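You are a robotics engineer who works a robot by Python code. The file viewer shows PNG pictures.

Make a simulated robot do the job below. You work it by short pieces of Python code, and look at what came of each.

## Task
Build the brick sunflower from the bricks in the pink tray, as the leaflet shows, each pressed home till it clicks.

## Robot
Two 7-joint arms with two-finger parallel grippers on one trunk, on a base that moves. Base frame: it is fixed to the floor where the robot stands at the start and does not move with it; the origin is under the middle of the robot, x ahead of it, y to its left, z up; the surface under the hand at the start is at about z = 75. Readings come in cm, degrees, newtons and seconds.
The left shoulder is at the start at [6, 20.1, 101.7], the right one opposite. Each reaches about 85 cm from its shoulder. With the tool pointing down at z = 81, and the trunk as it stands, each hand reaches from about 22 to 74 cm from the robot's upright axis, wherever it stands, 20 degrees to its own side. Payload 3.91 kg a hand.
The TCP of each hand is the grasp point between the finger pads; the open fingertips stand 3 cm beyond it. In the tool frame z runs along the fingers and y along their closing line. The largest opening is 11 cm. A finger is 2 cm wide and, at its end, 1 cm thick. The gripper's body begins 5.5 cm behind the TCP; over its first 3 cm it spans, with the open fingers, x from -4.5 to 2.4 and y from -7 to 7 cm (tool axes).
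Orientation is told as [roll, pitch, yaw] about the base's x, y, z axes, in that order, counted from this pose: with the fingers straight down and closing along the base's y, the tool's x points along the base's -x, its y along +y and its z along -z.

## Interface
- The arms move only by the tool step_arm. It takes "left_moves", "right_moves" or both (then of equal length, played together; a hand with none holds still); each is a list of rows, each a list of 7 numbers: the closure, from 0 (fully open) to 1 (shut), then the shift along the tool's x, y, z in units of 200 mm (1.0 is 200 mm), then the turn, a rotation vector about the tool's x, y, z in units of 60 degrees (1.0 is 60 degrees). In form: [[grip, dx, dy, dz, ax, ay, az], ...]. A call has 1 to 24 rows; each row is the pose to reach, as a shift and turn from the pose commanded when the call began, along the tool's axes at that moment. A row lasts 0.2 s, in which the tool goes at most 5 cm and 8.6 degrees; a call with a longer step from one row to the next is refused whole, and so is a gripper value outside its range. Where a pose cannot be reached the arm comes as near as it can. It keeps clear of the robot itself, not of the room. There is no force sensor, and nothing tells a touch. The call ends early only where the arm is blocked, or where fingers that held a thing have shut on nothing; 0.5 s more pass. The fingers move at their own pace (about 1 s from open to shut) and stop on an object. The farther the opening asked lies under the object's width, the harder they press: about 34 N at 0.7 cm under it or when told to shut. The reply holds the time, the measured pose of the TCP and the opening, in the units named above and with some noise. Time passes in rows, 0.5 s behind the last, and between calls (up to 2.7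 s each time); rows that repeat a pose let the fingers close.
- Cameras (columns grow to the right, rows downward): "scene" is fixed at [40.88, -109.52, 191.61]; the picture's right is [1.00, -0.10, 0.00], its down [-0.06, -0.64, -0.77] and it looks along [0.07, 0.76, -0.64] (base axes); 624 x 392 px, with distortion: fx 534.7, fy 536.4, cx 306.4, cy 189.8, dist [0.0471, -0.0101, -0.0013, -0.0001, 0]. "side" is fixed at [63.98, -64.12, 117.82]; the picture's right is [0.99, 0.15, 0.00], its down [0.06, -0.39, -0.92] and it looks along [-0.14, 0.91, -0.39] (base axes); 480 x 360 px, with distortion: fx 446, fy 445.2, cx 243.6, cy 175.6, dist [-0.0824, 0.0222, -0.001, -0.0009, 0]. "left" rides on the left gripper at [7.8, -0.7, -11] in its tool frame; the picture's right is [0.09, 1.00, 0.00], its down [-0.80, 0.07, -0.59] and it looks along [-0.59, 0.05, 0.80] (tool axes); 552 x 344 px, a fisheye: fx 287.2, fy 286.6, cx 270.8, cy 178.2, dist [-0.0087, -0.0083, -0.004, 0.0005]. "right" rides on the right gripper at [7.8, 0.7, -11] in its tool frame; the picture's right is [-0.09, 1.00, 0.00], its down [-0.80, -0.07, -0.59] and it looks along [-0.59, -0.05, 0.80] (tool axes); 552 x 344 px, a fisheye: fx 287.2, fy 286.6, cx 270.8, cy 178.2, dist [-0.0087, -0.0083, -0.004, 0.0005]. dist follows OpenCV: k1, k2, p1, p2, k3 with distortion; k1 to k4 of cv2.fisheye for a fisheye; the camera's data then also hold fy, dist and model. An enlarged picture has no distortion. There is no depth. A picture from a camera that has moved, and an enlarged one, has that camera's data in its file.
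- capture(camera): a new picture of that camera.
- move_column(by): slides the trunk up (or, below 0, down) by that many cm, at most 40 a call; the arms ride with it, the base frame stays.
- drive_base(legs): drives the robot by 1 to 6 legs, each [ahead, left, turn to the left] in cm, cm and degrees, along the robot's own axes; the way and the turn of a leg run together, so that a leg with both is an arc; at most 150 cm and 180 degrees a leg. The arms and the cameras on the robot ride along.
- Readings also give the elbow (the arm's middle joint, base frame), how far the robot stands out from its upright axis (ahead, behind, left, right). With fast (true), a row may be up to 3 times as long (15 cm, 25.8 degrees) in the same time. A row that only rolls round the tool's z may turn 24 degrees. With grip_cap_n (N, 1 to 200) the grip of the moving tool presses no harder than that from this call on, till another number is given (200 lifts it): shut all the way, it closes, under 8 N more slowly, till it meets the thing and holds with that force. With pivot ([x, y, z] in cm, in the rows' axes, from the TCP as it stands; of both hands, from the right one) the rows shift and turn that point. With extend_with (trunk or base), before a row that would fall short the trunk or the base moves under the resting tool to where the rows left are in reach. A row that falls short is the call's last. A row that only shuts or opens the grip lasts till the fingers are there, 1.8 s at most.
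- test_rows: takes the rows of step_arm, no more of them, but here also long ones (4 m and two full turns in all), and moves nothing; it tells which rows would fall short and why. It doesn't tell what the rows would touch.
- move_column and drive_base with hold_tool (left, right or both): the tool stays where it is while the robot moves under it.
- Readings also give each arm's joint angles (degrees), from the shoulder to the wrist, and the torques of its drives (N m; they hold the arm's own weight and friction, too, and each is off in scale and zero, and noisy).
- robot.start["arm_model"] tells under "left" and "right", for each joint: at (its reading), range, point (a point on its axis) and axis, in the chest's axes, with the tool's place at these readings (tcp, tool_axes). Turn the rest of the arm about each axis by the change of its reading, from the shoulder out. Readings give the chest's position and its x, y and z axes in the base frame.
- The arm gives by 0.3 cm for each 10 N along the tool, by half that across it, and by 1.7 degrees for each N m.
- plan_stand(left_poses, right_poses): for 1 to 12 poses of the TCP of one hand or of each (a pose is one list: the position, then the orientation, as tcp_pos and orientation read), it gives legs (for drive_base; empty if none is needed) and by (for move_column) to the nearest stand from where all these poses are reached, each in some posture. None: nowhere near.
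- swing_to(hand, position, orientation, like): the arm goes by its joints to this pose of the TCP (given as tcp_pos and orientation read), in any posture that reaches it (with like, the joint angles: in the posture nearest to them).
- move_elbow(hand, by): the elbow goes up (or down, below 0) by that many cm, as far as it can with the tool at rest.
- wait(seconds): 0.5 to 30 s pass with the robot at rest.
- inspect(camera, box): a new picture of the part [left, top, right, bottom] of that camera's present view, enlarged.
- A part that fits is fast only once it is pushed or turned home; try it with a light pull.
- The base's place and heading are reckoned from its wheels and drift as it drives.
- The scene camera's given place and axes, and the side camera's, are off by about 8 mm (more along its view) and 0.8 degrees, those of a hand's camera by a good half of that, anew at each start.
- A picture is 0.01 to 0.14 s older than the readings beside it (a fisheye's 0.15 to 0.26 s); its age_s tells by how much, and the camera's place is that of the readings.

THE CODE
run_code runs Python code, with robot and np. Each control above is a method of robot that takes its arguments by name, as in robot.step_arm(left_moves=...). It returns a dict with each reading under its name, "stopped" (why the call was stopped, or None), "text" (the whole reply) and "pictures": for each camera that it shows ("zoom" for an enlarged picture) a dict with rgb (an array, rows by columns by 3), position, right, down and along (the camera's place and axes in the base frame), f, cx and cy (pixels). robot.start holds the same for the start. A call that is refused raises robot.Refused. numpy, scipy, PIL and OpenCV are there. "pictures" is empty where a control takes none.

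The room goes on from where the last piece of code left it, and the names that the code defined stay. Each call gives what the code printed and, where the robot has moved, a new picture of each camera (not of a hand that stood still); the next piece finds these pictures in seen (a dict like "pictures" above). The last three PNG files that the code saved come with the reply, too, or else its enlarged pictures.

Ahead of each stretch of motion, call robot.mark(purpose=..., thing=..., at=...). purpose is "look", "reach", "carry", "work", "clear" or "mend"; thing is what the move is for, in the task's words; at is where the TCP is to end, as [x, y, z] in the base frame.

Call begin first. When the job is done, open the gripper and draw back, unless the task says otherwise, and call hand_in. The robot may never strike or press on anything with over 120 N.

Request:
begin()

```text
The code runs in /workdir/runs/start0.
time_s: 0.0
left_tcp_pos: [34.81, 33.93, 108.32]
left_orientation: [0.0, 0.1, 0.0]
left_finger_gap: 11.01
left_joint angles: [5.6, -3.8, -1.5, 100.3, -20.2, 81.4, -4.4]
left_joint torques: [-1.54, -5.89, 2.18, -7.46, -0.07, -0.04, -0.07]
left_elbow: [3.75, 31.46, 133.79]
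right_tcp_pos: [44.4, -3.09, 102.99]
right_orientation: [-0.1, 0.0, -0.1]
right_finger_gap: 10.99
right_joint angles: [-27.8, 30.8, 5.4, 86.8, -20.3, 74.7, 40.2]
right_joint torques: [-4.46, -11.16, 2.49, -6.69, -0.03, -0.1, 0.0]
right_elbow: [21.58, -22.15, 131.83]
trunk travel left (down, up): [-46.1, 12.9]
robot x, y, heading: [-0.07, 0.15, 0.0]
stands out: [49.7, 28.7, 41.0, 29.5]
chest position: [0.11, 0.13, 101.75]
chest axes: [[1.0, 0.0, -0.0014], [0.0, 1.0, -0.0007], [0.0014, 0.0007, 1.0]]
at 0 s; pictures: scene, right, left, side
```

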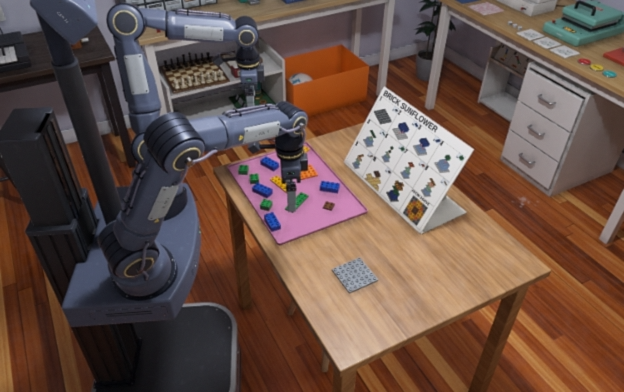

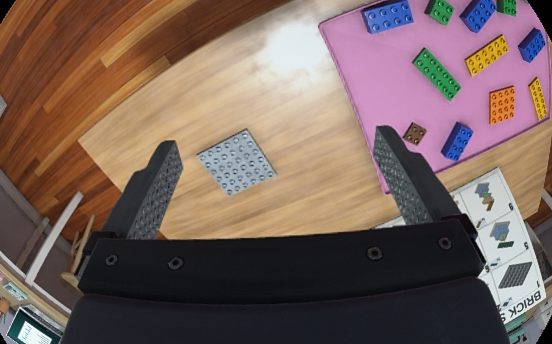

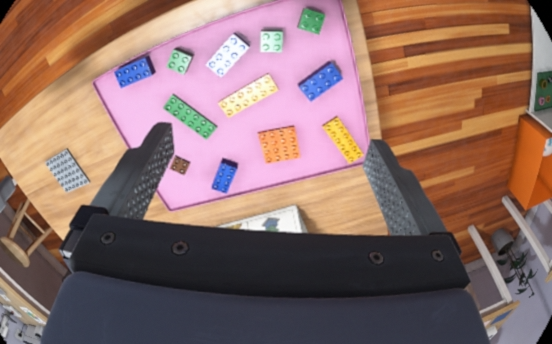

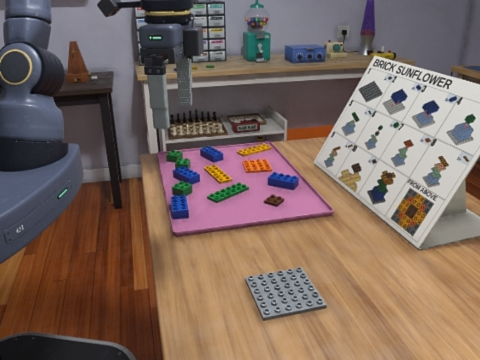

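```python
from PIL import Image
import cv2, os
print(robot.start.keys())
print(robot.start['arm_model'])
def save(rgb,name,scale=1):
    im=Image.fromarray(np.asarray(rgb).astype(np.uint8))
    if scale!=1: im=im.resize((int(im.width*scale),int(im.height*scale)),Image.LANCZOS)
    im.save(name)
r=robot.inspect(camera='scene',box=[335,80,485,240])
print(r['text']); 
z=r['pictures']['zoom']; print({k:(v if k!='rgb' else v.shape) for k,v in z.items()})
r2=robot.inspect(camera='side',box=[305,50,480,250])
for k,p in robot.start['pictures'].items(): print(k,{k:(v if k!='rgb' else v.shape) for k,v in p.items()})
```

```text
dict_keys(['stopped', 'text', 'time_s', 'left_tcp_pos', 'left_orientation', 'left_finger_gap', 'left_joint angles', 'left_joint torques', 'left_elbow', 'right_tcp_pos', 'right_orientation', 'right_finger_gap', 'right_joint angles', 'right_joint torques', 'right_elbow', 'trunk travel left (down, up)', 'robot x, y, heading', 'stands out', 'chest position', 'chest axes', 'pictures', 'arm_model'])
{'left': {'at': [5.63, -3.8, -1.49, 100.3, -20.21, 81.44, -4.44], 'range': [[-129.0, 129.0], [-84.0, 118.0], [-147.0, 147.0], [2.0, 152.0], [-164.0, 164.0], [-115.0, 115.0], [-172.0, 172.0]], 'point': [[5.88, 14.56, -15.08], [5.86, 20.07, 0.04], [5.17, 23.47, 9.57], [3.58, 31.41, 31.81], [13.43, 32.17, 30.34], [34.35, 33.8, 27.22], [34.36, 33.81, 20.22]], 'axis': [[-0.0013, 0.3423, 0.9396], [-0.0977, 0.9351, -0.3408], [0.0674, -0.3354, -0.9397], [-0.1234, 0.9318, -0.3414], [-0.9862, -0.0767, 0.1471], [-0.0775, 0.997, 0.0003], [-0.0018, -0.0005, 1.0]], 'slides': [False, False, False, False, False, False, False], 'tcp': [34.39, 33.81, 6.72], 'tool_axes': [[-1.0, 0.0, -0.0018], [0.0, 1.0, 0.0005], [0.0018, 0.0005, -1.0]]}, 'right': {'at': [-27.83, 30.83, 5.38, 86.79, -20.3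, 74.69, 40.24], 'range': [[-129.0, 129.0], [-84.0, 118.0], [-147.0, 147.0], [2.0, 152.0], [-164.0, 164.0], [-115.0, 115.0], [-172.0, 172.0]], 'point': [[5.88, -14.68, -15.1], [5.86, -20.21, 0.02], [10.44, -20.92, 9.03], [21.13, -22.59, 30.08], [28.49, -16.37, 27.46], [44.12, -3.15, 21.89], [44.14, -3.14, 14.89]], 'axis': [[0.0013, 0.3435, -0.9392], [-0.4672, 0.8305, 0.3031], [0.4519, -0.0703, 0.8893], [-0.5365, 0.775, 0.3339], [0.7369, 0.6231, -0.2622], [-0.6458, 0.7635, -0.0009], [0.002, 0.0006, -1.0]], 'slides': [False, False, False, False, False, False, False], 'tcp': [44.17, -3.13, 1.39], 'tool_axes': [[-1.0, 0.0002, -0.002], [0.0002, 1.0, 0.0006], [0.002, 0.0006, -1.0]]}}
2.44 times; it has an f, cx and cy of its own
{'position': array([  40.88, -109.52,  191.61]), 'right': array([ 0.9953, -0.0965,  0.    ]), 'down': array([-0.0619, -0.6383, -0.7673]), 'along': array([ 0.0741,  0.7637, -0.6413]), 'f': 1304.7, 'cx': 60.3, 'cy': 266.3, 'age_s': 0.068, 'rgb': (388, 624, 3)}
scene {'position': array([  40.88, -109.52,  191.61]), 'right': array([ 0.9953, -0.0965,  0.    ]), 'down': array([-0.0619, -0.6383, -0.7673]), 'along': array([ 0.0741,  0.7637, -0.6413]), 'f': 534.7, 'cx': 306.4, 'cy': 189.8, 'fy': 536.4, 'dist': array([ 0.0471, -0.0101, -0.0013, -0.0001,  0.    ]), 'model': 'radial', 'age_s': 0.068, 'rgb': (392, 624, 3)}
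right {'position': array([ 36.63,  -2.35, 113.88]), 'right': array([ 8.800e-02,  9.961e-01, -2.000e-04]), 'down': array([ 0.8016, -0.0707,  0.5937]), 'along': array([ 0.5914, -0.0524, -0.8047]), 'f': 287.2, 'cx': 270.8, 'cy': 178.2, 'fy': 286.6, 'dist': array([-0.0087, -0.0083, -0.004 ,  0.0005]), 'model': 'fisheye', 'age_s': 0.243, 'rgb': (344, 552, 3)}
left {'position': array([ 26.91,  33.22, 119.21]), 'right': array([-8.580e-02,  9.963e-01, -9.000e-04]), 'down': array([0.8026, 0.0697, 0.5924]), 'along': array([ 0.5903,  0.0501, -0.8056]), 'f': 287.2, 'cx': 270.8, 'cy': 178.2, 'fy': 286.6, 'dist': array([-0.0087, -0.0083, -0.004 ,  0.0005]), 'model': 'fisheye', 'age_s': 0.243, 'rgb': (344, 552, 3)}
side {'position': array([ 63.98, -64.12, 117.82]), 'right': array([0.9891, 0.1475, 0.    ]), 'down': array([ 0.0581, -0.3894, -0.9192]), 'along': array([-0.1356,  0.9092, -0.3937]), 'f': 446.0, 'cx': 243.6, 'cy': 175.6, 'fy': 445.2, 'dist': array([-0.0824,  0.0222, -0.001 , -0.0009,  0.    ]), 'model': 'radial', 'age_s': 0.086, 'rgb': (360, 480, 3)}
at 0 s; pictures: 002_zoom.png, 003_zoom.png
```

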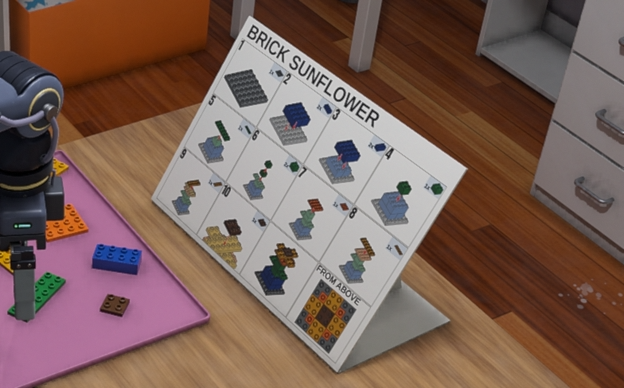

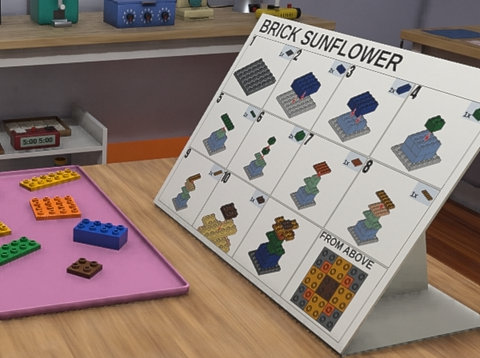

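```python
Z={}
def zoom(cam,box,name=None,scale=1):
    r=robot.inspect(camera=cam,box=[int(b) for b in box])
    z=r['pictures']['zoom']
    if name: save(z['rgb'],name,scale)
    return z
z=zoom('side',[345,60,425,120],'a.png',2)
z=zoom('side',[400,85,480,145],'b.png',2)
z=zoom('side',[325,100,405,160],'c.png',2)
```

```text
at 0 s; pictures: a.png, b.png, c.png
```

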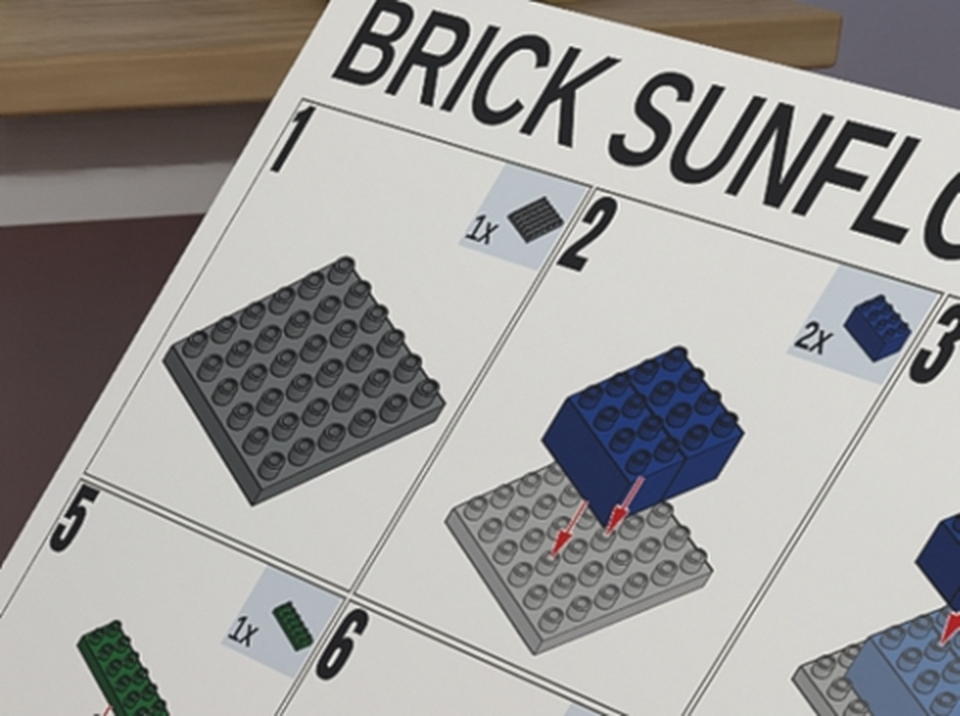

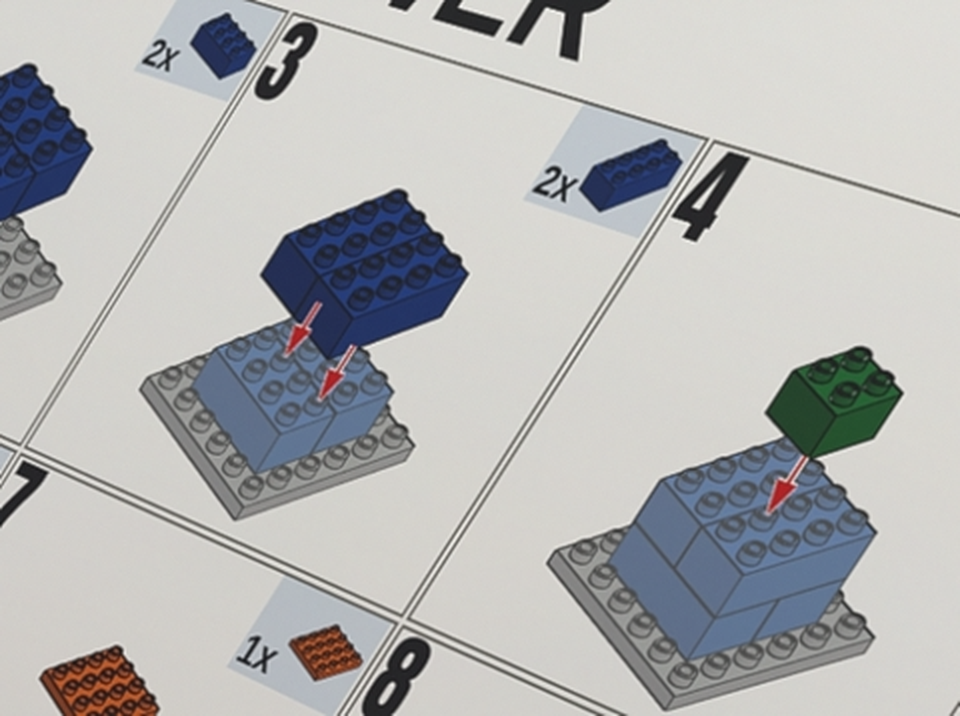

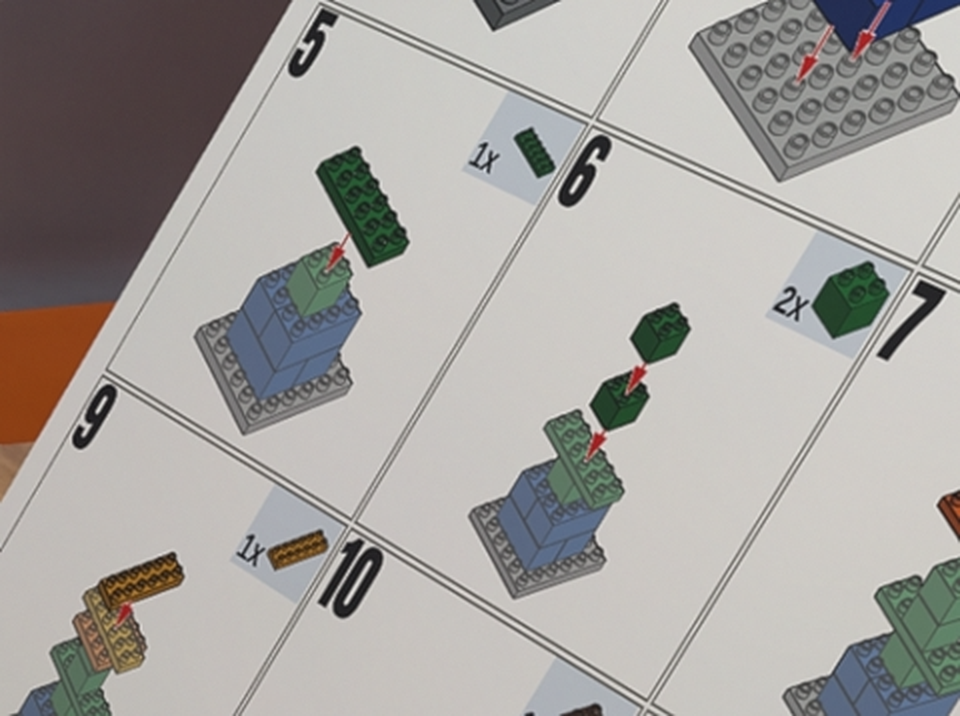

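```python
z=zoom('side',[385,130,465,190],'a.png',2)
z=zoom('side',[312,135,392,195],'b.png',2)
z=zoom('side',[358,170,448,245],'c.png',2)
```

```text
at 0 s; pictures: a.png, b.png, c.png
```

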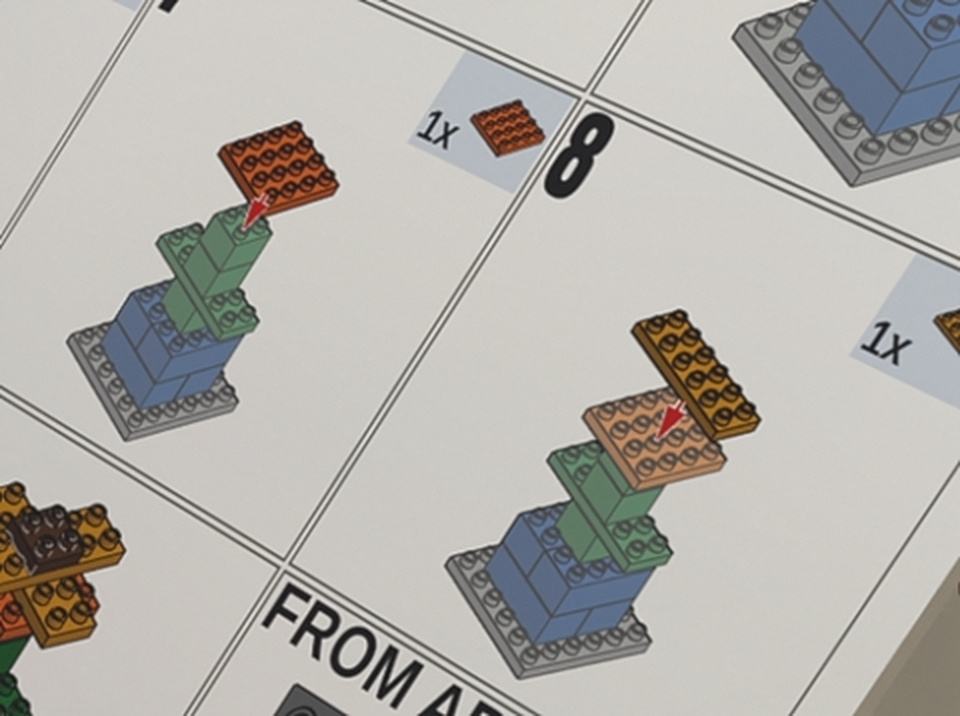

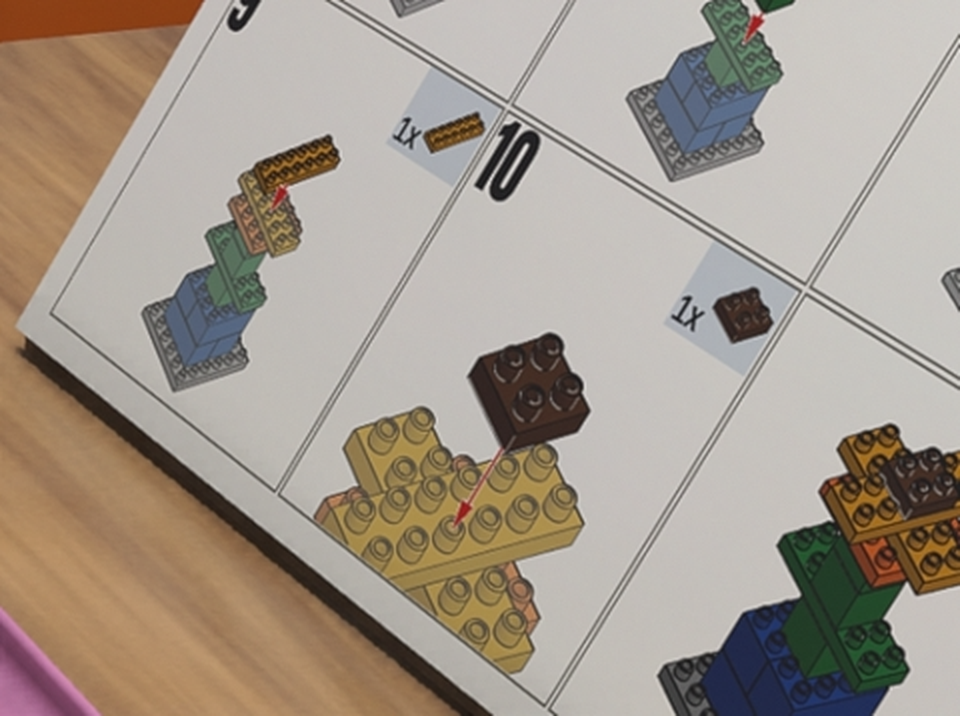

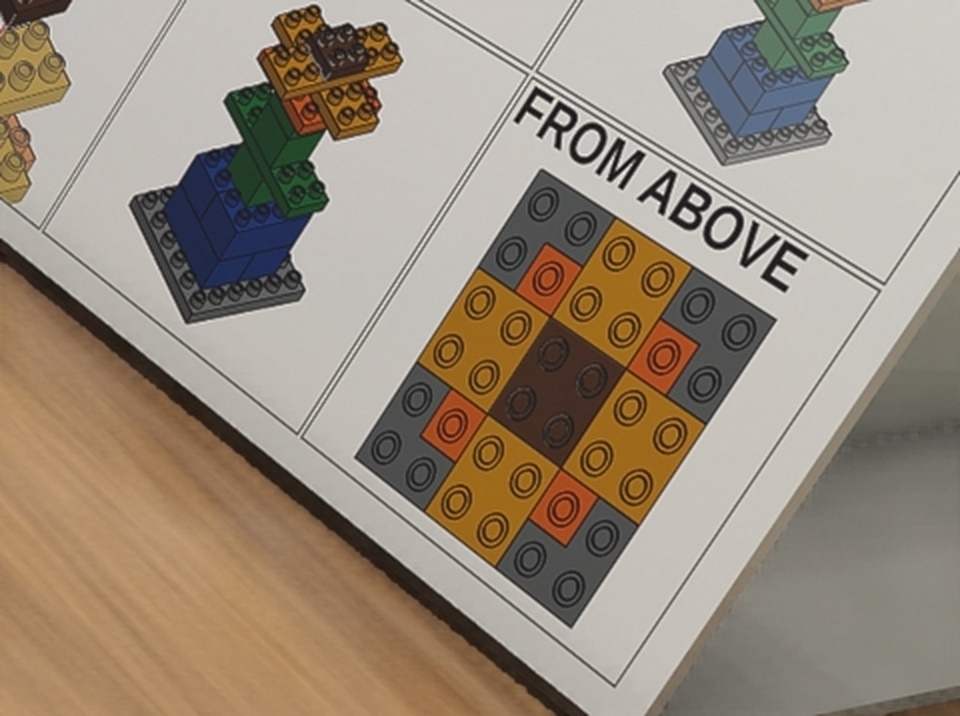

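```python
z=zoom('side',[155,125,335,245],'a.png',2)
z=zoom('side',[235,255,335,330],'b.png',2)
z=zoom('right',[180,120,300,200],'c.png',2)
print({k:(v if k!='rgb' else v.shape) for k,v in z.items()})
```

```text
{'position': array([ 36.63,  -2.35, 113.88]), 'right': array([ 8.800e-02,  9.961e-01, -2.000e-04]), 'down': array([ 0.8016, -0.0707,  0.5937]), 'along': array([ 0.5914, -0.0524, -0.8047]), 'f': 1266.6, 'cx': 420.7, 'cy': 361.0, 'age_s': 0.243, 'rgb': (552, 552, 3)}
at 0 s; pictures: a.png, b.png, c.png
```

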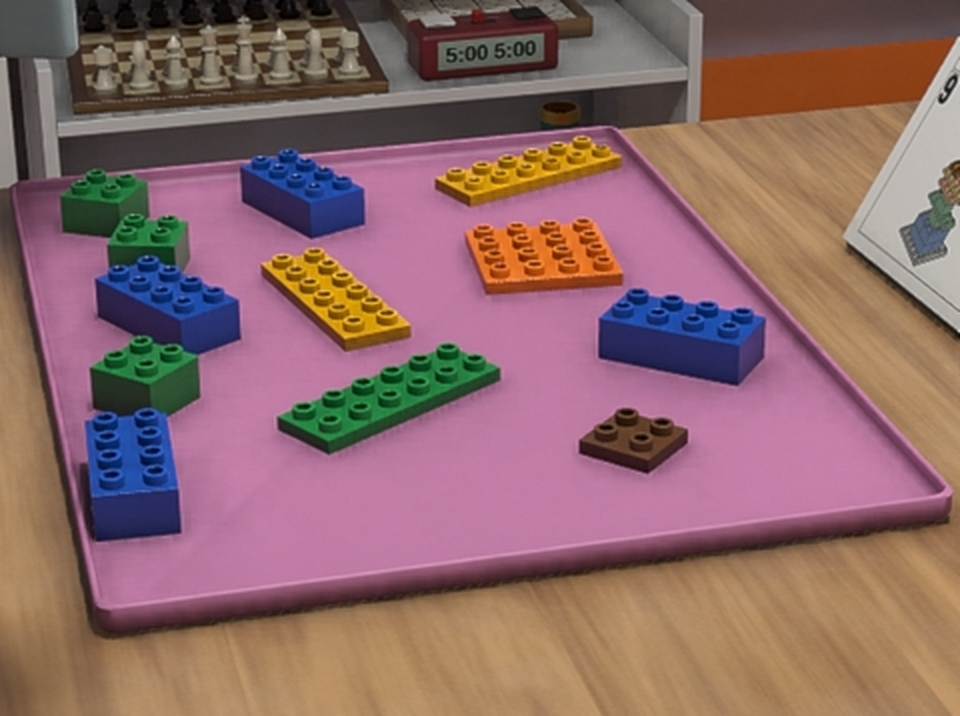

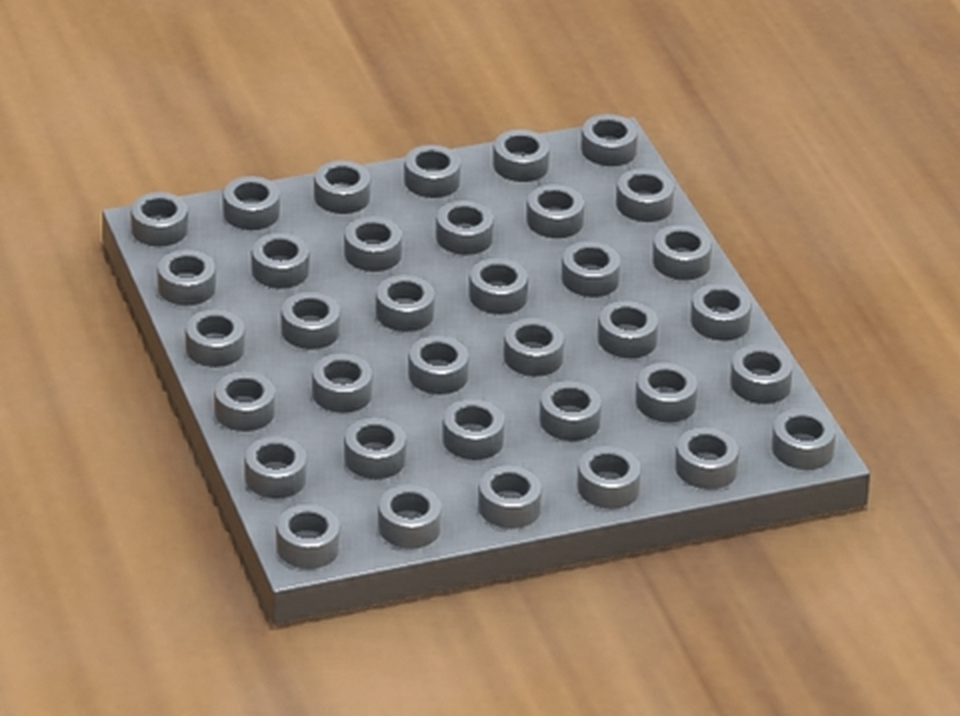

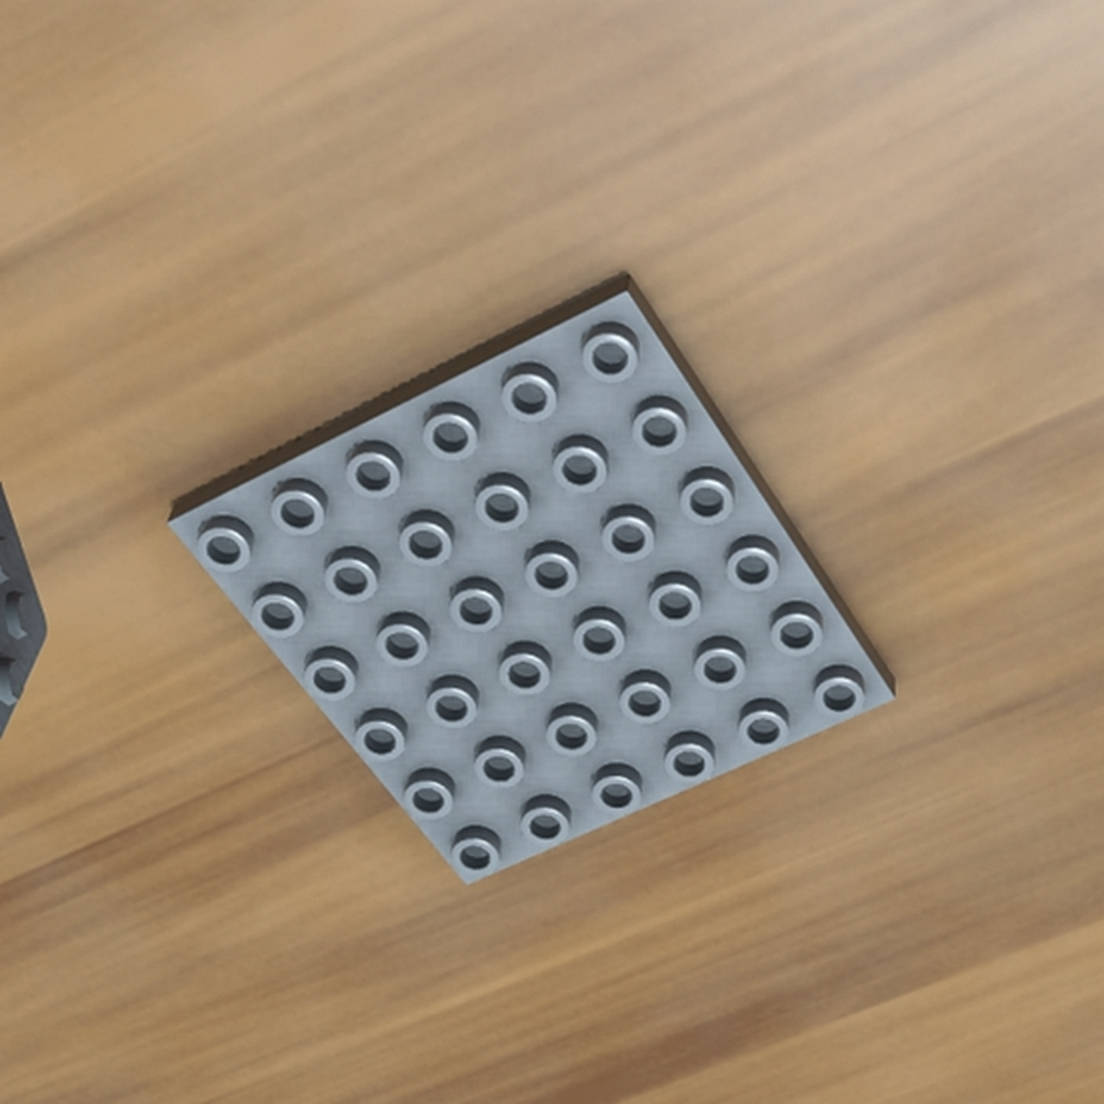

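```python
z=zoom('left',[100,0,380,210],'a.png',2)
print({k:(v if k!='rgb' else v.shape) for k,v in z.items()})
z=zoom('left',[235,115,327,172],'b.png',2)
print({k:(v if k!='rgb' else v.shape) for k,v in z.items()})
z=zoom('right',[340,0,552,180],'c.png',2)
print({k:(v if k!='rgb' else v.shape) for k,v in z.items()})
print(os.cpu_count())
```

```text
{'position': array([ 26.91,  33.22, 119.21]), 'right': array([-8.580e-02,  9.963e-01, -9.000e-04]), 'down': array([0.8026, 0.0697, 0.5924]), 'along': array([ 0.5903,  0.0501, -0.8056]), 'f': 426.8, 'cx': 350.7, 'cy': 432.1, 'age_s': 0.243, 'rgb': (552, 552, 3)}
{'position': array([ 26.91,  33.22, 119.21]), 'right': array([-8.580e-02,  9.963e-01, -9.000e-04]), 'down': array([0.8026, 0.0697, 0.5924]), 'along': array([ 0.5903,  0.0501, -0.8056]), 'f': 1675.1, 'cx': 213.5, 'cy': 484.5, 'age_s': 0.243, 'rgb': (552, 552, 3)}
{'position': array([ 36.63,  -2.35, 113.88]), 'right': array([ 8.800e-02,  9.961e-01, -2.000e-04]), 'down': array([ 0.8016, -0.0707,  0.5937]), 'along': array([ 0.5914, -0.0524, -0.8047]), 'f': 256.2, 'cx': 2.4, 'cy': 549.2, 'age_s': 0.243, 'rgb': (552, 552, 3)}
2
at 0 s; pictures: a.png, b.png, c.png
```

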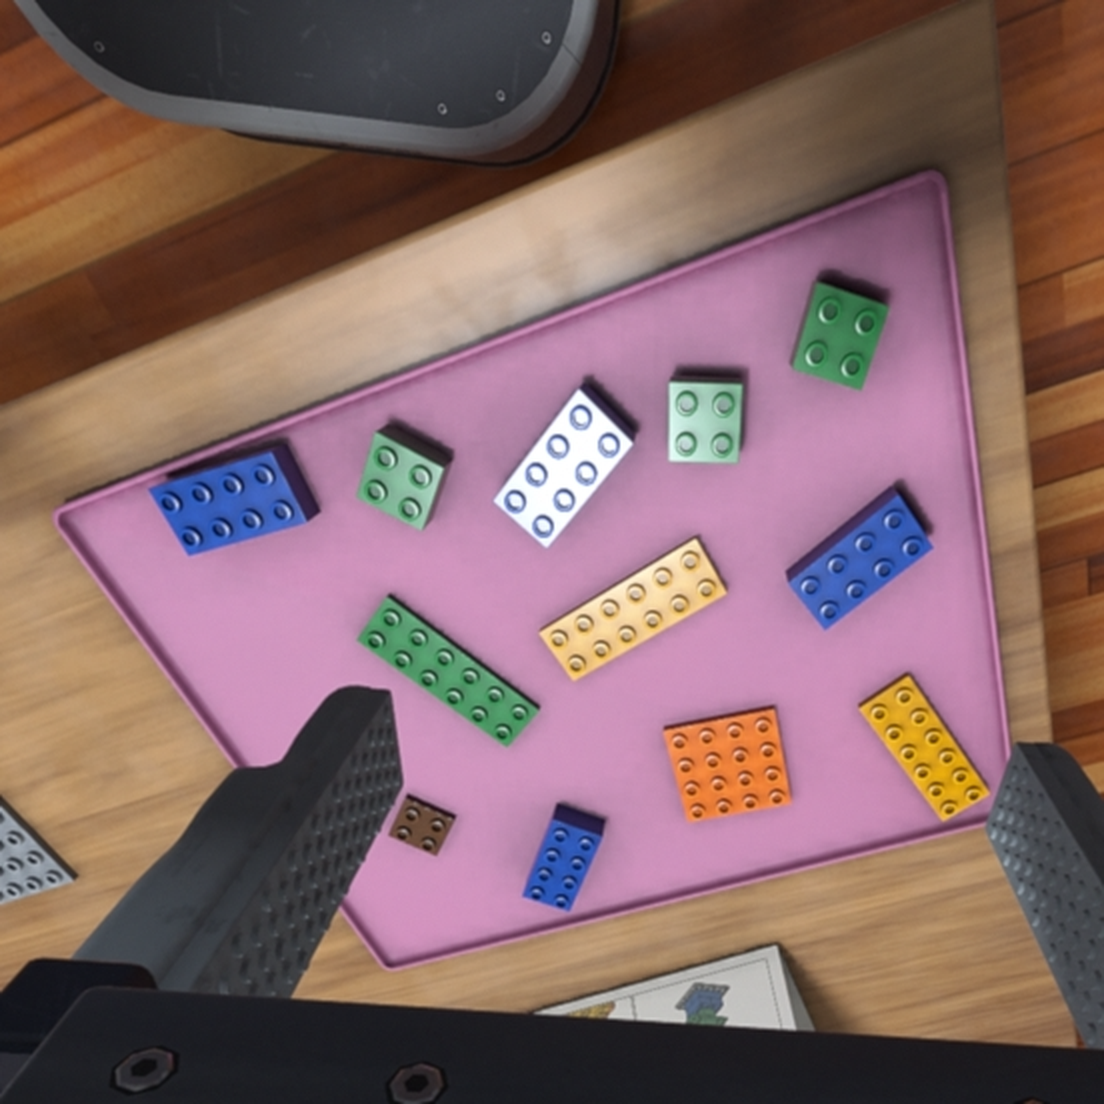

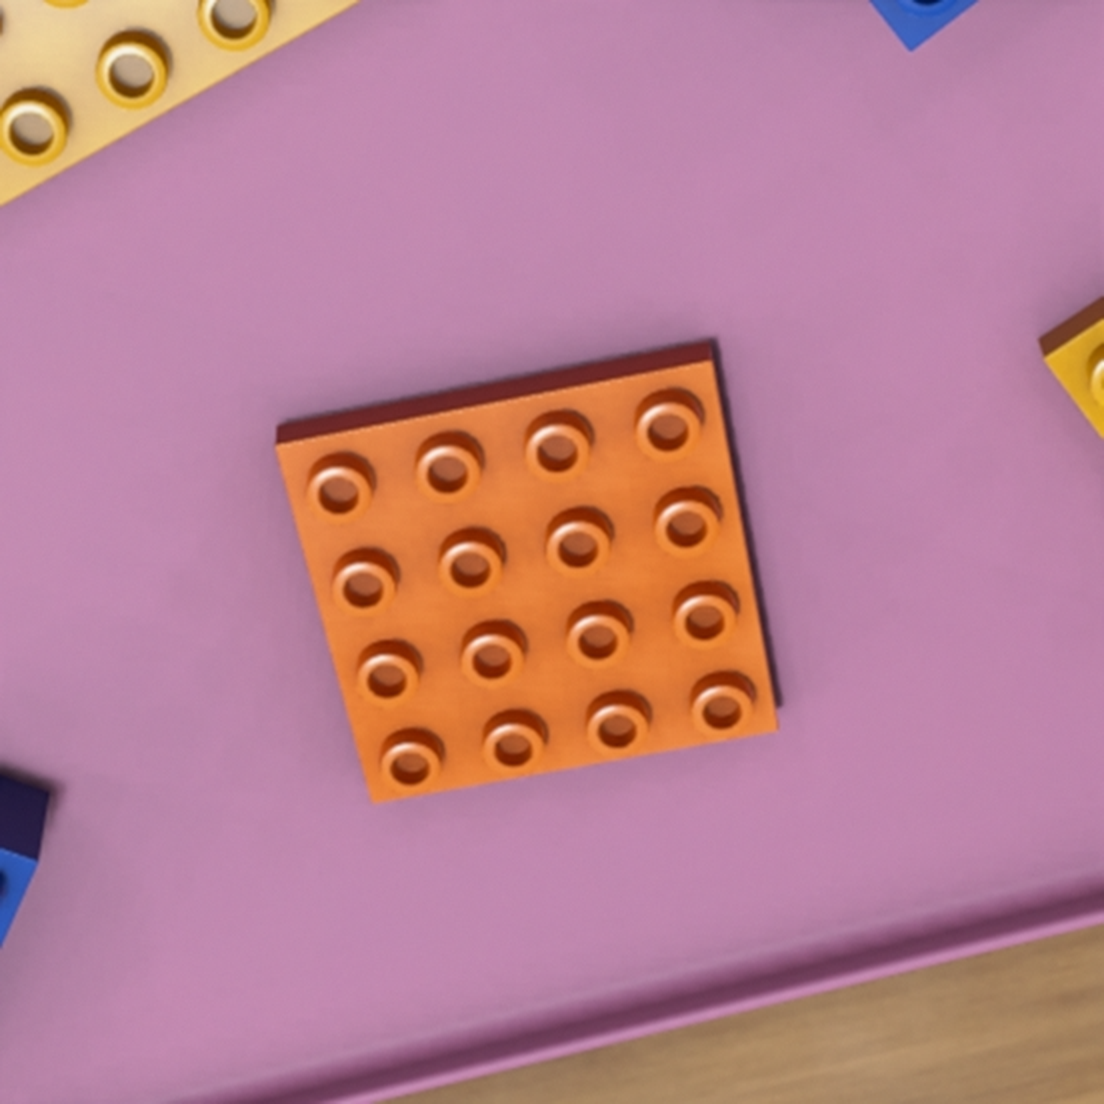

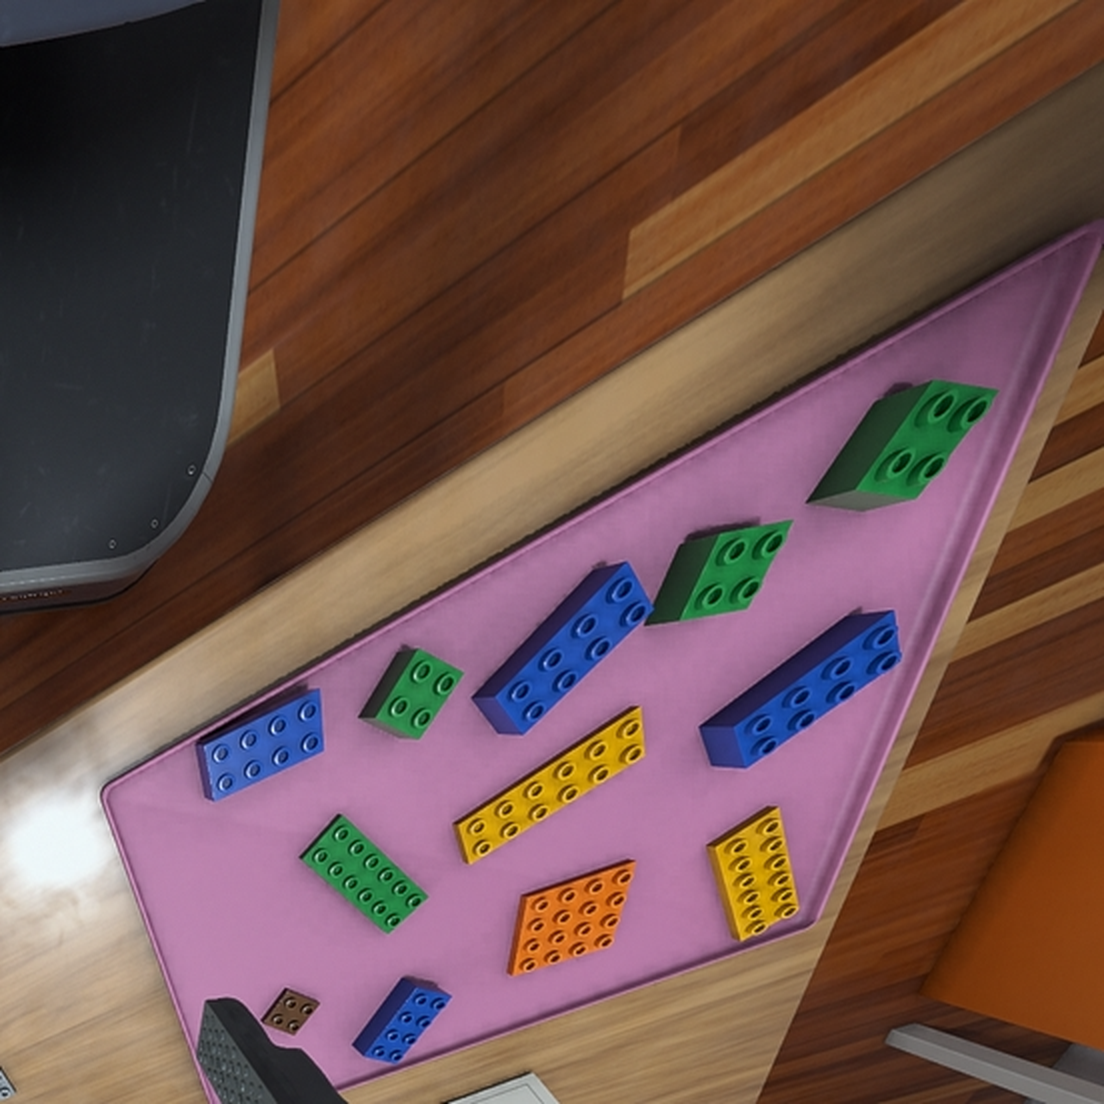

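```python
from scipy.spatial.transform import Rotation as Rot
from scipy.optimize import least_squares
from scipy.ndimage import map_coordinates, gaussian_filter
np.set_printoptions(precision=3,suppress=True,linewidth=160)
def T_(R=np.eye(3),p=(0,0,0)):
    T=np.eye(4);T[:3,:3]=R;T[:3,3]=p;return T
def inv(T):
    return T_(T[:3,:3].T,-T[:3,:3].T@T[:3,3])
def ortho(R):
    u,s,v=np.linalg.svd(R);return u@v
def camT(p): return T_(ortho(np.array([p['right'],p['down'],p['along']]).T),p['position'])
def dT(v): return T_(Rot.from_rotvec(np.radians(v[3:6])).as_matrix(),v[:3])
def vT(T): return np.r_[T[:3,3],np.degrees(Rot.from_matrix(T[:3,:3]).as_rotvec())]
def Rz(a): return Rot.from_euler('z',a,degrees=True).as_matrix()
R0=np.diag([-1.,1,-1])
def toolT(pos,rpy): return T_(Rot.from_euler('xyz',rpy,degrees=True).as_matrix()@R0,pos)
def rpy(T): return Rot.from_matrix(T[:3,:3]@R0).as_euler('xyz',degrees=True)
def ap(T,P): return P@T[:3,:3].T+T[:3,3]
def backp(T,K,uv,z):
    uv=np.asarray(uv,float); d=np.c_[(uv[:,0]-K[1])/K[0],(uv[:,1]-K[2])/K[0],np.ones(len(uv))]@T[:3,:3].T
    return T[:3,3]+d*((z-T[2,3])/d[:,2])[:,None]
S=robot.start
C0={k:camT(p) for k,p in S['pictures'].items()}
clicks=dict(
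b1=[(149,489),(273,449),(311,517),(187,555)],
g1=[(375,430),(446,463),(425,530),(357,497)],
b2=[(633,443),(547,547),(494,500),(581,387)],
g2=[(669,380),(742,383),(738,462),(666,462)],
g3=[(817,281),(888,305),(862,390),(792,366)],
b3=[(932,546),(825,629),(789,582),(896,491)],
y1=[(727,595),(574,680),(539,633),(697,538)],
gp=[(389,597),(538,708),(508,746),(358,638)],
o=[(665,727),(775,709),(791,803),(690,821)],
y2=[(907,675),(988,795),(944,820),(860,706)],
b4=[(603,834),(569,910),(524,897),(559,818)],
br=[(407,797),(454,818),(437,856),(389,835)])
kind=dict(base=(6,6,'p'),b1=(4,2,'b'),b2=(4,2,'b'),b3=(4,2,'b'),b4=(4,2,'b'),g1=(2,2,'b'),g2=(2,2,'b'),g3=(2,2,'b'),y1=(6,2,'p'),y2=(6,2,'p'),gp=(6,2,'p'),o=(4,4,'p'),br=(2,2,'p'))
init={}
def rect(P):
    a=(P[1]-P[0]+P[2]-P[3])/2;b=(P[2]-P[1]+P[3]-P[0])/2
    return P.mean(0),np.degrees(np.arctan2(a[1],a[0])),np.linalg.norm(a),np.linalg.norm(b)
for k,c in clicks.items():
    P=backp(C0['left'],(426.8,350.7,432.1),np.array(c)/2,75.3+(1.92 if kind[k][2]=='b' else .64))
    init[k]=rect(P);print(k,init[k])
P=backp(C0['right'],(1266.6,420.7,361),np.array([(168,519),(628,291),(895,698),(468,884)])/2,75.64)
init['base']=rect(P);print(init['base'])
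for h in ['left','right']:
    Tt=toolT(S[h+'_tcp_pos'],S[h+'_orientation']); print(inv(Tt)@C0[h])
```

```text
b1 (array([38.788, 12.135, 77.22 ]), np.float64(110.10229662598599), np.float64(6.573902004683248), np.float64(3.062114604792046))
g1 (array([37.105, 20.211, 77.22 ]), np.float64(68.8930027019729), np.float64(3.221848175170467), np.float64(3.235529536070445))
b2 (array([36.067, 27.616, 77.22 ]), np.float64(-38.82055247281516), np.float64(6.343262784045411), np.float64(3.082331469088986))
g2 (array([33.518, 33.854, 77.22 ]), np.float64(93.91815025961405), np.float64(3.2072826336051317), np.float64(3.203933671552254))
g3 (array([29.79 , 39.255, 77.22 ]), np.float64(79.12962644090875), np.float64(3.159883358079379), np.float64(3.1408942823910992))
b3 (array([38.995, 41.904, 77.22 ]), np.float64(-43.79973837977807), np.float64(6.294619760706528), np.float64(3.1557464050598947))
y1 (array([42.876, 30.954, 75.94 ]), np.float64(-55.2291009914081), np.float64(9.531075684518715), np.float64(3.147016591327287))
gp (array([47.109, 21.324, 75.94 ]), np.float64(52.824720269009504), np.float64(9.409521912366719), np.float64(3.0609660647059997))
o (array([51.479, 36.977, 75.94 ]), np.float64(106.08338560860986), np.float64(6.206997273312794), np.float64(6.37660731028289))
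y2 (array([49.529, 48.08 , 75.94 ]), np.float64(42.87497055026937), np.float64(9.602491665147712), np.float64(2.943993482158157))
b4 (array([58.551, 27.428, 77.22 ]), np.float64(-19.49860458495705), np.float64(6.4667802813013076), np.float64(2.8388633896213435))
br (array([57.276, 18.683, 75.94 ]), np.float64(64.29299224698428), np.float64(3.0203137187132385), np.float64(3.217773531367177))
(array([ 61.766, -10.059,  75.64 ]), np.float64(113.18994089530861), np.float64(9.49036282351602), np.float64(9.56188384014738))
[[  0.086  -0.802  -0.592   7.919]
 [  0.996   0.07    0.05   -0.71 ]
 [  0.001  -0.594   0.805 -10.876]
 [  0.      0.      0.      1.   ]]
[[ -0.086  -0.802  -0.591   7.771]
 [  0.996  -0.07   -0.05    0.707]
 [ -0.002  -0.594   0.805 -10.891]
 [  0.      0.      0.      1.   ]]
at 0 s; pictures: none, as the robot has not moved
```

```python
INTR={k:{a:p[a] for a in ['f','fy','cx','cy','dist','model']}|{'wh':p['rgb'].shape[1::-1]} for k,p in S['pictures'].items()}
def rawproj(cam,Pc):
    I=INTR[cam];Km=np.array([[I['f'],0,I['cx']],[0,I['fy'],I['cy']],[0,0,1]])
    Pc=np.ascontiguousarray(Pc,float)
    if I['model']=='fisheye': uv,_=cv2.fisheye.projectPoints(Pc[None],np.zeros(3),np.zeros(3),Km,I['dist'])
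    else: uv,_=cv2.projectPoints(Pc,np.zeros(3),np.zeros(3),Km,I['dist'])
    return uv.reshape(-1,2)
D=dict(p=1.6,hp=0.64,hb=1.92,hs=0.4,ro=0.47,ri=0.3,cl=0.01)
def half(k,D):
    n,m,t=kind[k];return np.array([n*D['p']/2-D['cl'],m*D['p']/2-D['cl'],D['hb'] if t=='b' else D['hp']])
def corners(k):
    a,b,h=half(k,D);return np.array([[i*a,j*b,z] for i in(-1,1) for j in(-1,1) for z in(0,h+D['hs'])])
def studs(k):
    n,m,t=kind[k];return np.array([[i-(n-1)/2,j-(m-1)/2] for i in range(n) for j in range(m)])
def view(cam,Tc,P,margin=0.15,minpx=None):
    uv=rawproj(cam,ap(inv(Tc),P));W,H=INTR[cam]['wh']
    lo,hi=uv.min(0),uv.max(0);c=(lo+hi)/2;s=(hi-lo)*(1+2*margin)
    s=np.maximum(s,[W/6*0.9,H/6*0.9] if minpx is None else minpx)
    box=[max(0,c[0]-s[0]/2),max(0,c[1]-s[1]/2),min(W,c[0]+s[0]/2),min(H,c[1]+s[1]/2)]
    if box[2]-box[0]<16 or box[3]-box[1]<16: return None
    z=zoom(cam,box)
    return dict(cam=cam,rgb=z['rgb'],K=(z['f'],z['cx'],z['cy']),T=camT(z),box=box)
def pj(K,Pc): return np.c_[K[0]*Pc[:,0]/Pc[:,2]+K[1],K[0]*Pc[:,1]/Pc[:,2]+K[2]]
DK=['p','hp','hb','hs','ro','ri','cl']
_sc={}
def samples(k,step=0.25):
    # each sample: 3x7 matrix on the dims, tangent, two face normals, type
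    if (k,step) in _sc: return _sc[k,step]
    n,m,t=kind[k];hi=2 if t=='b' else 1
    def cm(i,j,z):
        A=np.zeros((3,7));A[0,0]=i*n/2;A[0,6]=-i;A[1,0]=j*m/2;A[1,6]=-j;A[2,hi]=z;return A
    out=[];d0=np.array([D[x] for x in DK]);eid=[0]
    def edge(A,B,n1,n2,ty):
        L=np.linalg.norm((B-A)@d0);N=max(2,int(round((L-0.24)/step))+1)
        for s in np.linspace(0.15/L,1-0.15/L,N): out.append((A+(B-A)*s,(B-A)@d0/L,n1,n2,ty,eid[0]))
        eid[0]+=1
    for s in(-1,1):
        for z in (0,1):
            edge(cm(-1,s,z),cm(1,s,z),(0,s,0),(0,0,2*z-1),0 if z else 2)
            edge(cm(s,-1,z),cm(s,1,z),(s,0,0),(0,0,2*z-1),0 if z else 2)
        for r in(-1,1): edge(cm(s,r,0),cm(s,r,1),(s,0,0),(0,r,0),1)
    for c in studs(k):
        for ri,ty in((4,3),(5,4)):
            for a in np.arange(0,360,30)+15:
                ca,sa=np.cos(np.radians(a)),np.sin(np.radians(a))
                A=np.zeros((3,7));A[:2,0]=c;A[2,hi]=1;A[2,3]=1;A[0,ri]=ca;A[1,ri]=sa
                sg=1 if ty==3 else -1
                out.append((A,(-sa,ca,0),(sg*ca,sg*sa,0),(0,0,1),ty,eid[0]))
            eid[0]+=1
    r=[np.array([o[i] for o in out]) for i in range(6)];_sc[k,step]=r;return r
def hitbox(O,Dv,lo,hi):
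    with np.errstate(divide='ignore',invalid='ignore'):
        t1=(lo-O)/Dv;t2=(hi-O)/Dv
    tn=np.minimum(t1,t2).max(1);tf=np.maximum(t1,t2).min(1)
    return (tf>np.maximum(tn,0))&(tn<1)
def hitstuds(O,Dv,k,mg):
    h=half(k,D)[2];C=studs(k)*D['p']
    ta=np.clip((h-O[:,2])/Dv[:,2],0,1);tb=np.clip((h+D['hs']+mg-O[:,2])/Dv[:,2],0,1)
    A=O[:,:2]+Dv[:,:2]*ta[:,None];B=O[:,:2]+Dv[:,:2]*tb[:,None];E=B-A
    s=np.clip(((C[None]-A[:,None])*E[:,None]).sum(2)/((E*E).sum(1)[:,None]+1e-12),0,1)
    d=np.linalg.norm(A[:,None]+s[...,None]*E[:,None]-C[None],axis=2).min(1)
    return (d<D['ro']+mg)&(tb>ta)
def visible(k,poses,Tc,boxes=(),step=0.25):
    A,tg,n1,n2,ty,eid=samples(k,step);P=A@np.array([D[x] for x in DK]);To=poses[k]
    c=ap(inv(To),Tc[:3,3][None])[0];V=c-P;Vn=V/np.linalg.norm(V,axis=1)[:,None]
    a=(n1*Vn).sum(1);b=(n2*Vn).sum(1)
    ok=np.where(ty<3,((a>0)|(b>0)),(a>0.2)&(b>0))
    # skip edges of faces seen almost edge-on
    ok&=~((ty<3)&(((a>-0.02)&(a<0.12))|((b>-0.02)&(b<0.12))))
    ok&=~((ty<3)&hitstuds(P,V,k,0.08))
    Pw=ap(To,P)
    for j,Tj in poses.items():
        if j==k or np.linalg.norm(Tj[:3,3]-To[:3,3])>25: continue
        O=ap(inv(Tj),Pw);Dv=ap(inv(Tj),Tc[:3,3][None])-O;x,y,h=half(j,D);mg=0.08
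        ok&=~hitbox(O,Dv,np.array([-x-mg,-y-mg,0.03]),np.array([x+mg,y+mg,h-0.03]))
        ok&=~hitstuds(O,Dv,j,0.08)
    for Tj,lo,hi in boxes:
        O=ap(inv(Tj),Pw);Dv=ap(inv(Tj),Tc[:3,3][None])-O
        ok&=~hitbox(O,Dv,np.array(lo),np.array(hi))
    return ok
def measure(v,Tc,k,poses,rad=6,boxes=(),types=(0,1,2,3,4),thr=3.0,step=0.25):
    A,tg,n1,n2,ty,eid=samples(k,step);ok=visible(k,poses,Tc,boxes,step)&np.isin(ty,types)
    P=A@np.array([D[x] for x in DK]);M=inv(Tc)@poses[k]
    uv=pj(v['K'],ap(M,P));t=pj(v['K'],ap(M,P+0.01*tg))-uv;tl=np.linalg.norm(t,axis=1);t/=tl[:,None];nr=np.c_[-t[:,1],t[:,0]]
    H,W=v['rgb'].shape[:2];ok&=(uv[:,0]>rad+3)&(uv[:,0]<W-rad-4)&(uv[:,1]>rad+3)&(uv[:,1]<H-rad-4)
    idx=np.where(ok)[0]
    if 'g' not in v: v['g']=[gaussian_filter(v['rgb'][...,c].astype(np.float32),0.8) for c in range(3)]
    s=np.arange(-rad-1,rad+1.01,0.5);w=np.array([-1.5,-.5,.5,1.5])
    if len(idx)==0: return dict(k=k,A=A[idx],uv=uv[idx],n=nr[idx],ty=ty[idx],eid=eid[idx])
    X=uv[idx,None,None]+s[None,:,None,None]*nr[idx,None,None]+w[None,None,:,None]*t[idx,None,None]
    pr=np.stack([map_coordinates(g,[X[...,1],X[...,0]],order=1,mode='nearest').mean(2) for g in v['g']],-1)
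    G=np.linalg.norm(pr[:,2:]-pr[:,:-2],axis=2);ss=s[1:-1]
    j=(G*np.exp(-0.5*(ss/(rad*1.0))**2))[:,1:-1].argmax(1)+1;r=np.arange(len(idx))
    for _ in range(2):
        j=np.clip(j+(G[r,j+1]>G[r,j])-(G[r,j-1]>G[r,j])*1,1,len(ss)-2)
    g0,g1,g2=G[r,j-1],G[r,j],G[r,j+1]
    good=(g1>=g0)&(g1>=g2)&(g1>thr)
    off=ss[j]+0.5*0.5*(g0-g2)/(g0-2*g1+g2-1e-9)
    i2=idx[good]
    return dict(k=k,A=A[i2],uv=uv[i2]+off[good,None]*nr[i2],n=nr[i2],ty=ty[i2],eid=eid[i2])
def resid(m,K,M,d=None):
    if d is None: d=np.array([D[x] for x in DK])
    return ((pj(K,ap(M,m['A']@d))-m['uv'])*m['n']).sum(1)
def overlay(v,Tc,poses,ks,ms=(),sc=2,boxes=()):
    im=cv2.resize(np.ascontiguousarray(v['rgb']),None,fx=sc,fy=sc,interpolation=cv2.INTER_CUBIC)
    for k in ks:
        A=samples(k)[0];ok=visible(k,poses,Tc,boxes)
        for u in pj(v['K'],ap(inv(Tc)@poses[k],A[ok]@np.array([D[x] for x in DK]))):
            if np.abs(u).max()<5000: cv2.circle(im,tuple(np.round(((u+.5)*sc-.5)*16).astype(int)),20,(255,0,0),-1,cv2.LINE_AA,4)
    for m in ms:
        for u in m['uv']: cv2.circle(im,tuple(np.round(((u+.5)*sc-.5)*16).astype(int)),12,(0,255,255),-1,cv2.LINE_AA,4)
    return im
def tile(ims,nc,w=400):
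    ims=[cv2.resize(i,(w,int(i.shape[0]*w/i.shape[1])),interpolation=cv2.INTER_AREA) for i in ims]
    h=max(i.shape[0] for i in ims);nr=-(-len(ims)//nc);o=np.zeros((nr*h,nc*w,3),np.uint8)
    for n,i in enumerate(ims): o[n//nc*h:n//nc*h+i.shape[0],n%nc*w:n%nc*w+w]=i
    return o
poses={k:T_(Rz(v[1]),[v[0][0],v[0][1],75 if k=='base' else 75.3]) for k,v in init.items()}
V0={}
for cam in ['left','right','side','scene']:
    for k in poses:
        try: V0[cam,k]=view(cam,C0[cam],ap(poses[k],corners(k)),margin=0.2,minpx=(60,60) if cam in('left','right') else None)
        except robot.Refused as e: print(cam,k,e)
for cam,nm in zip(['right','side','scene'],'abc'):
    save(tile([overlay(V0[cam,k],C0[cam],poses,[k],sc=1) for k in poses if V0.get((cam,k))],4,350),nm+'.png')
```

```text
at 0 s; pictures: a.png, b.png, c.png
```

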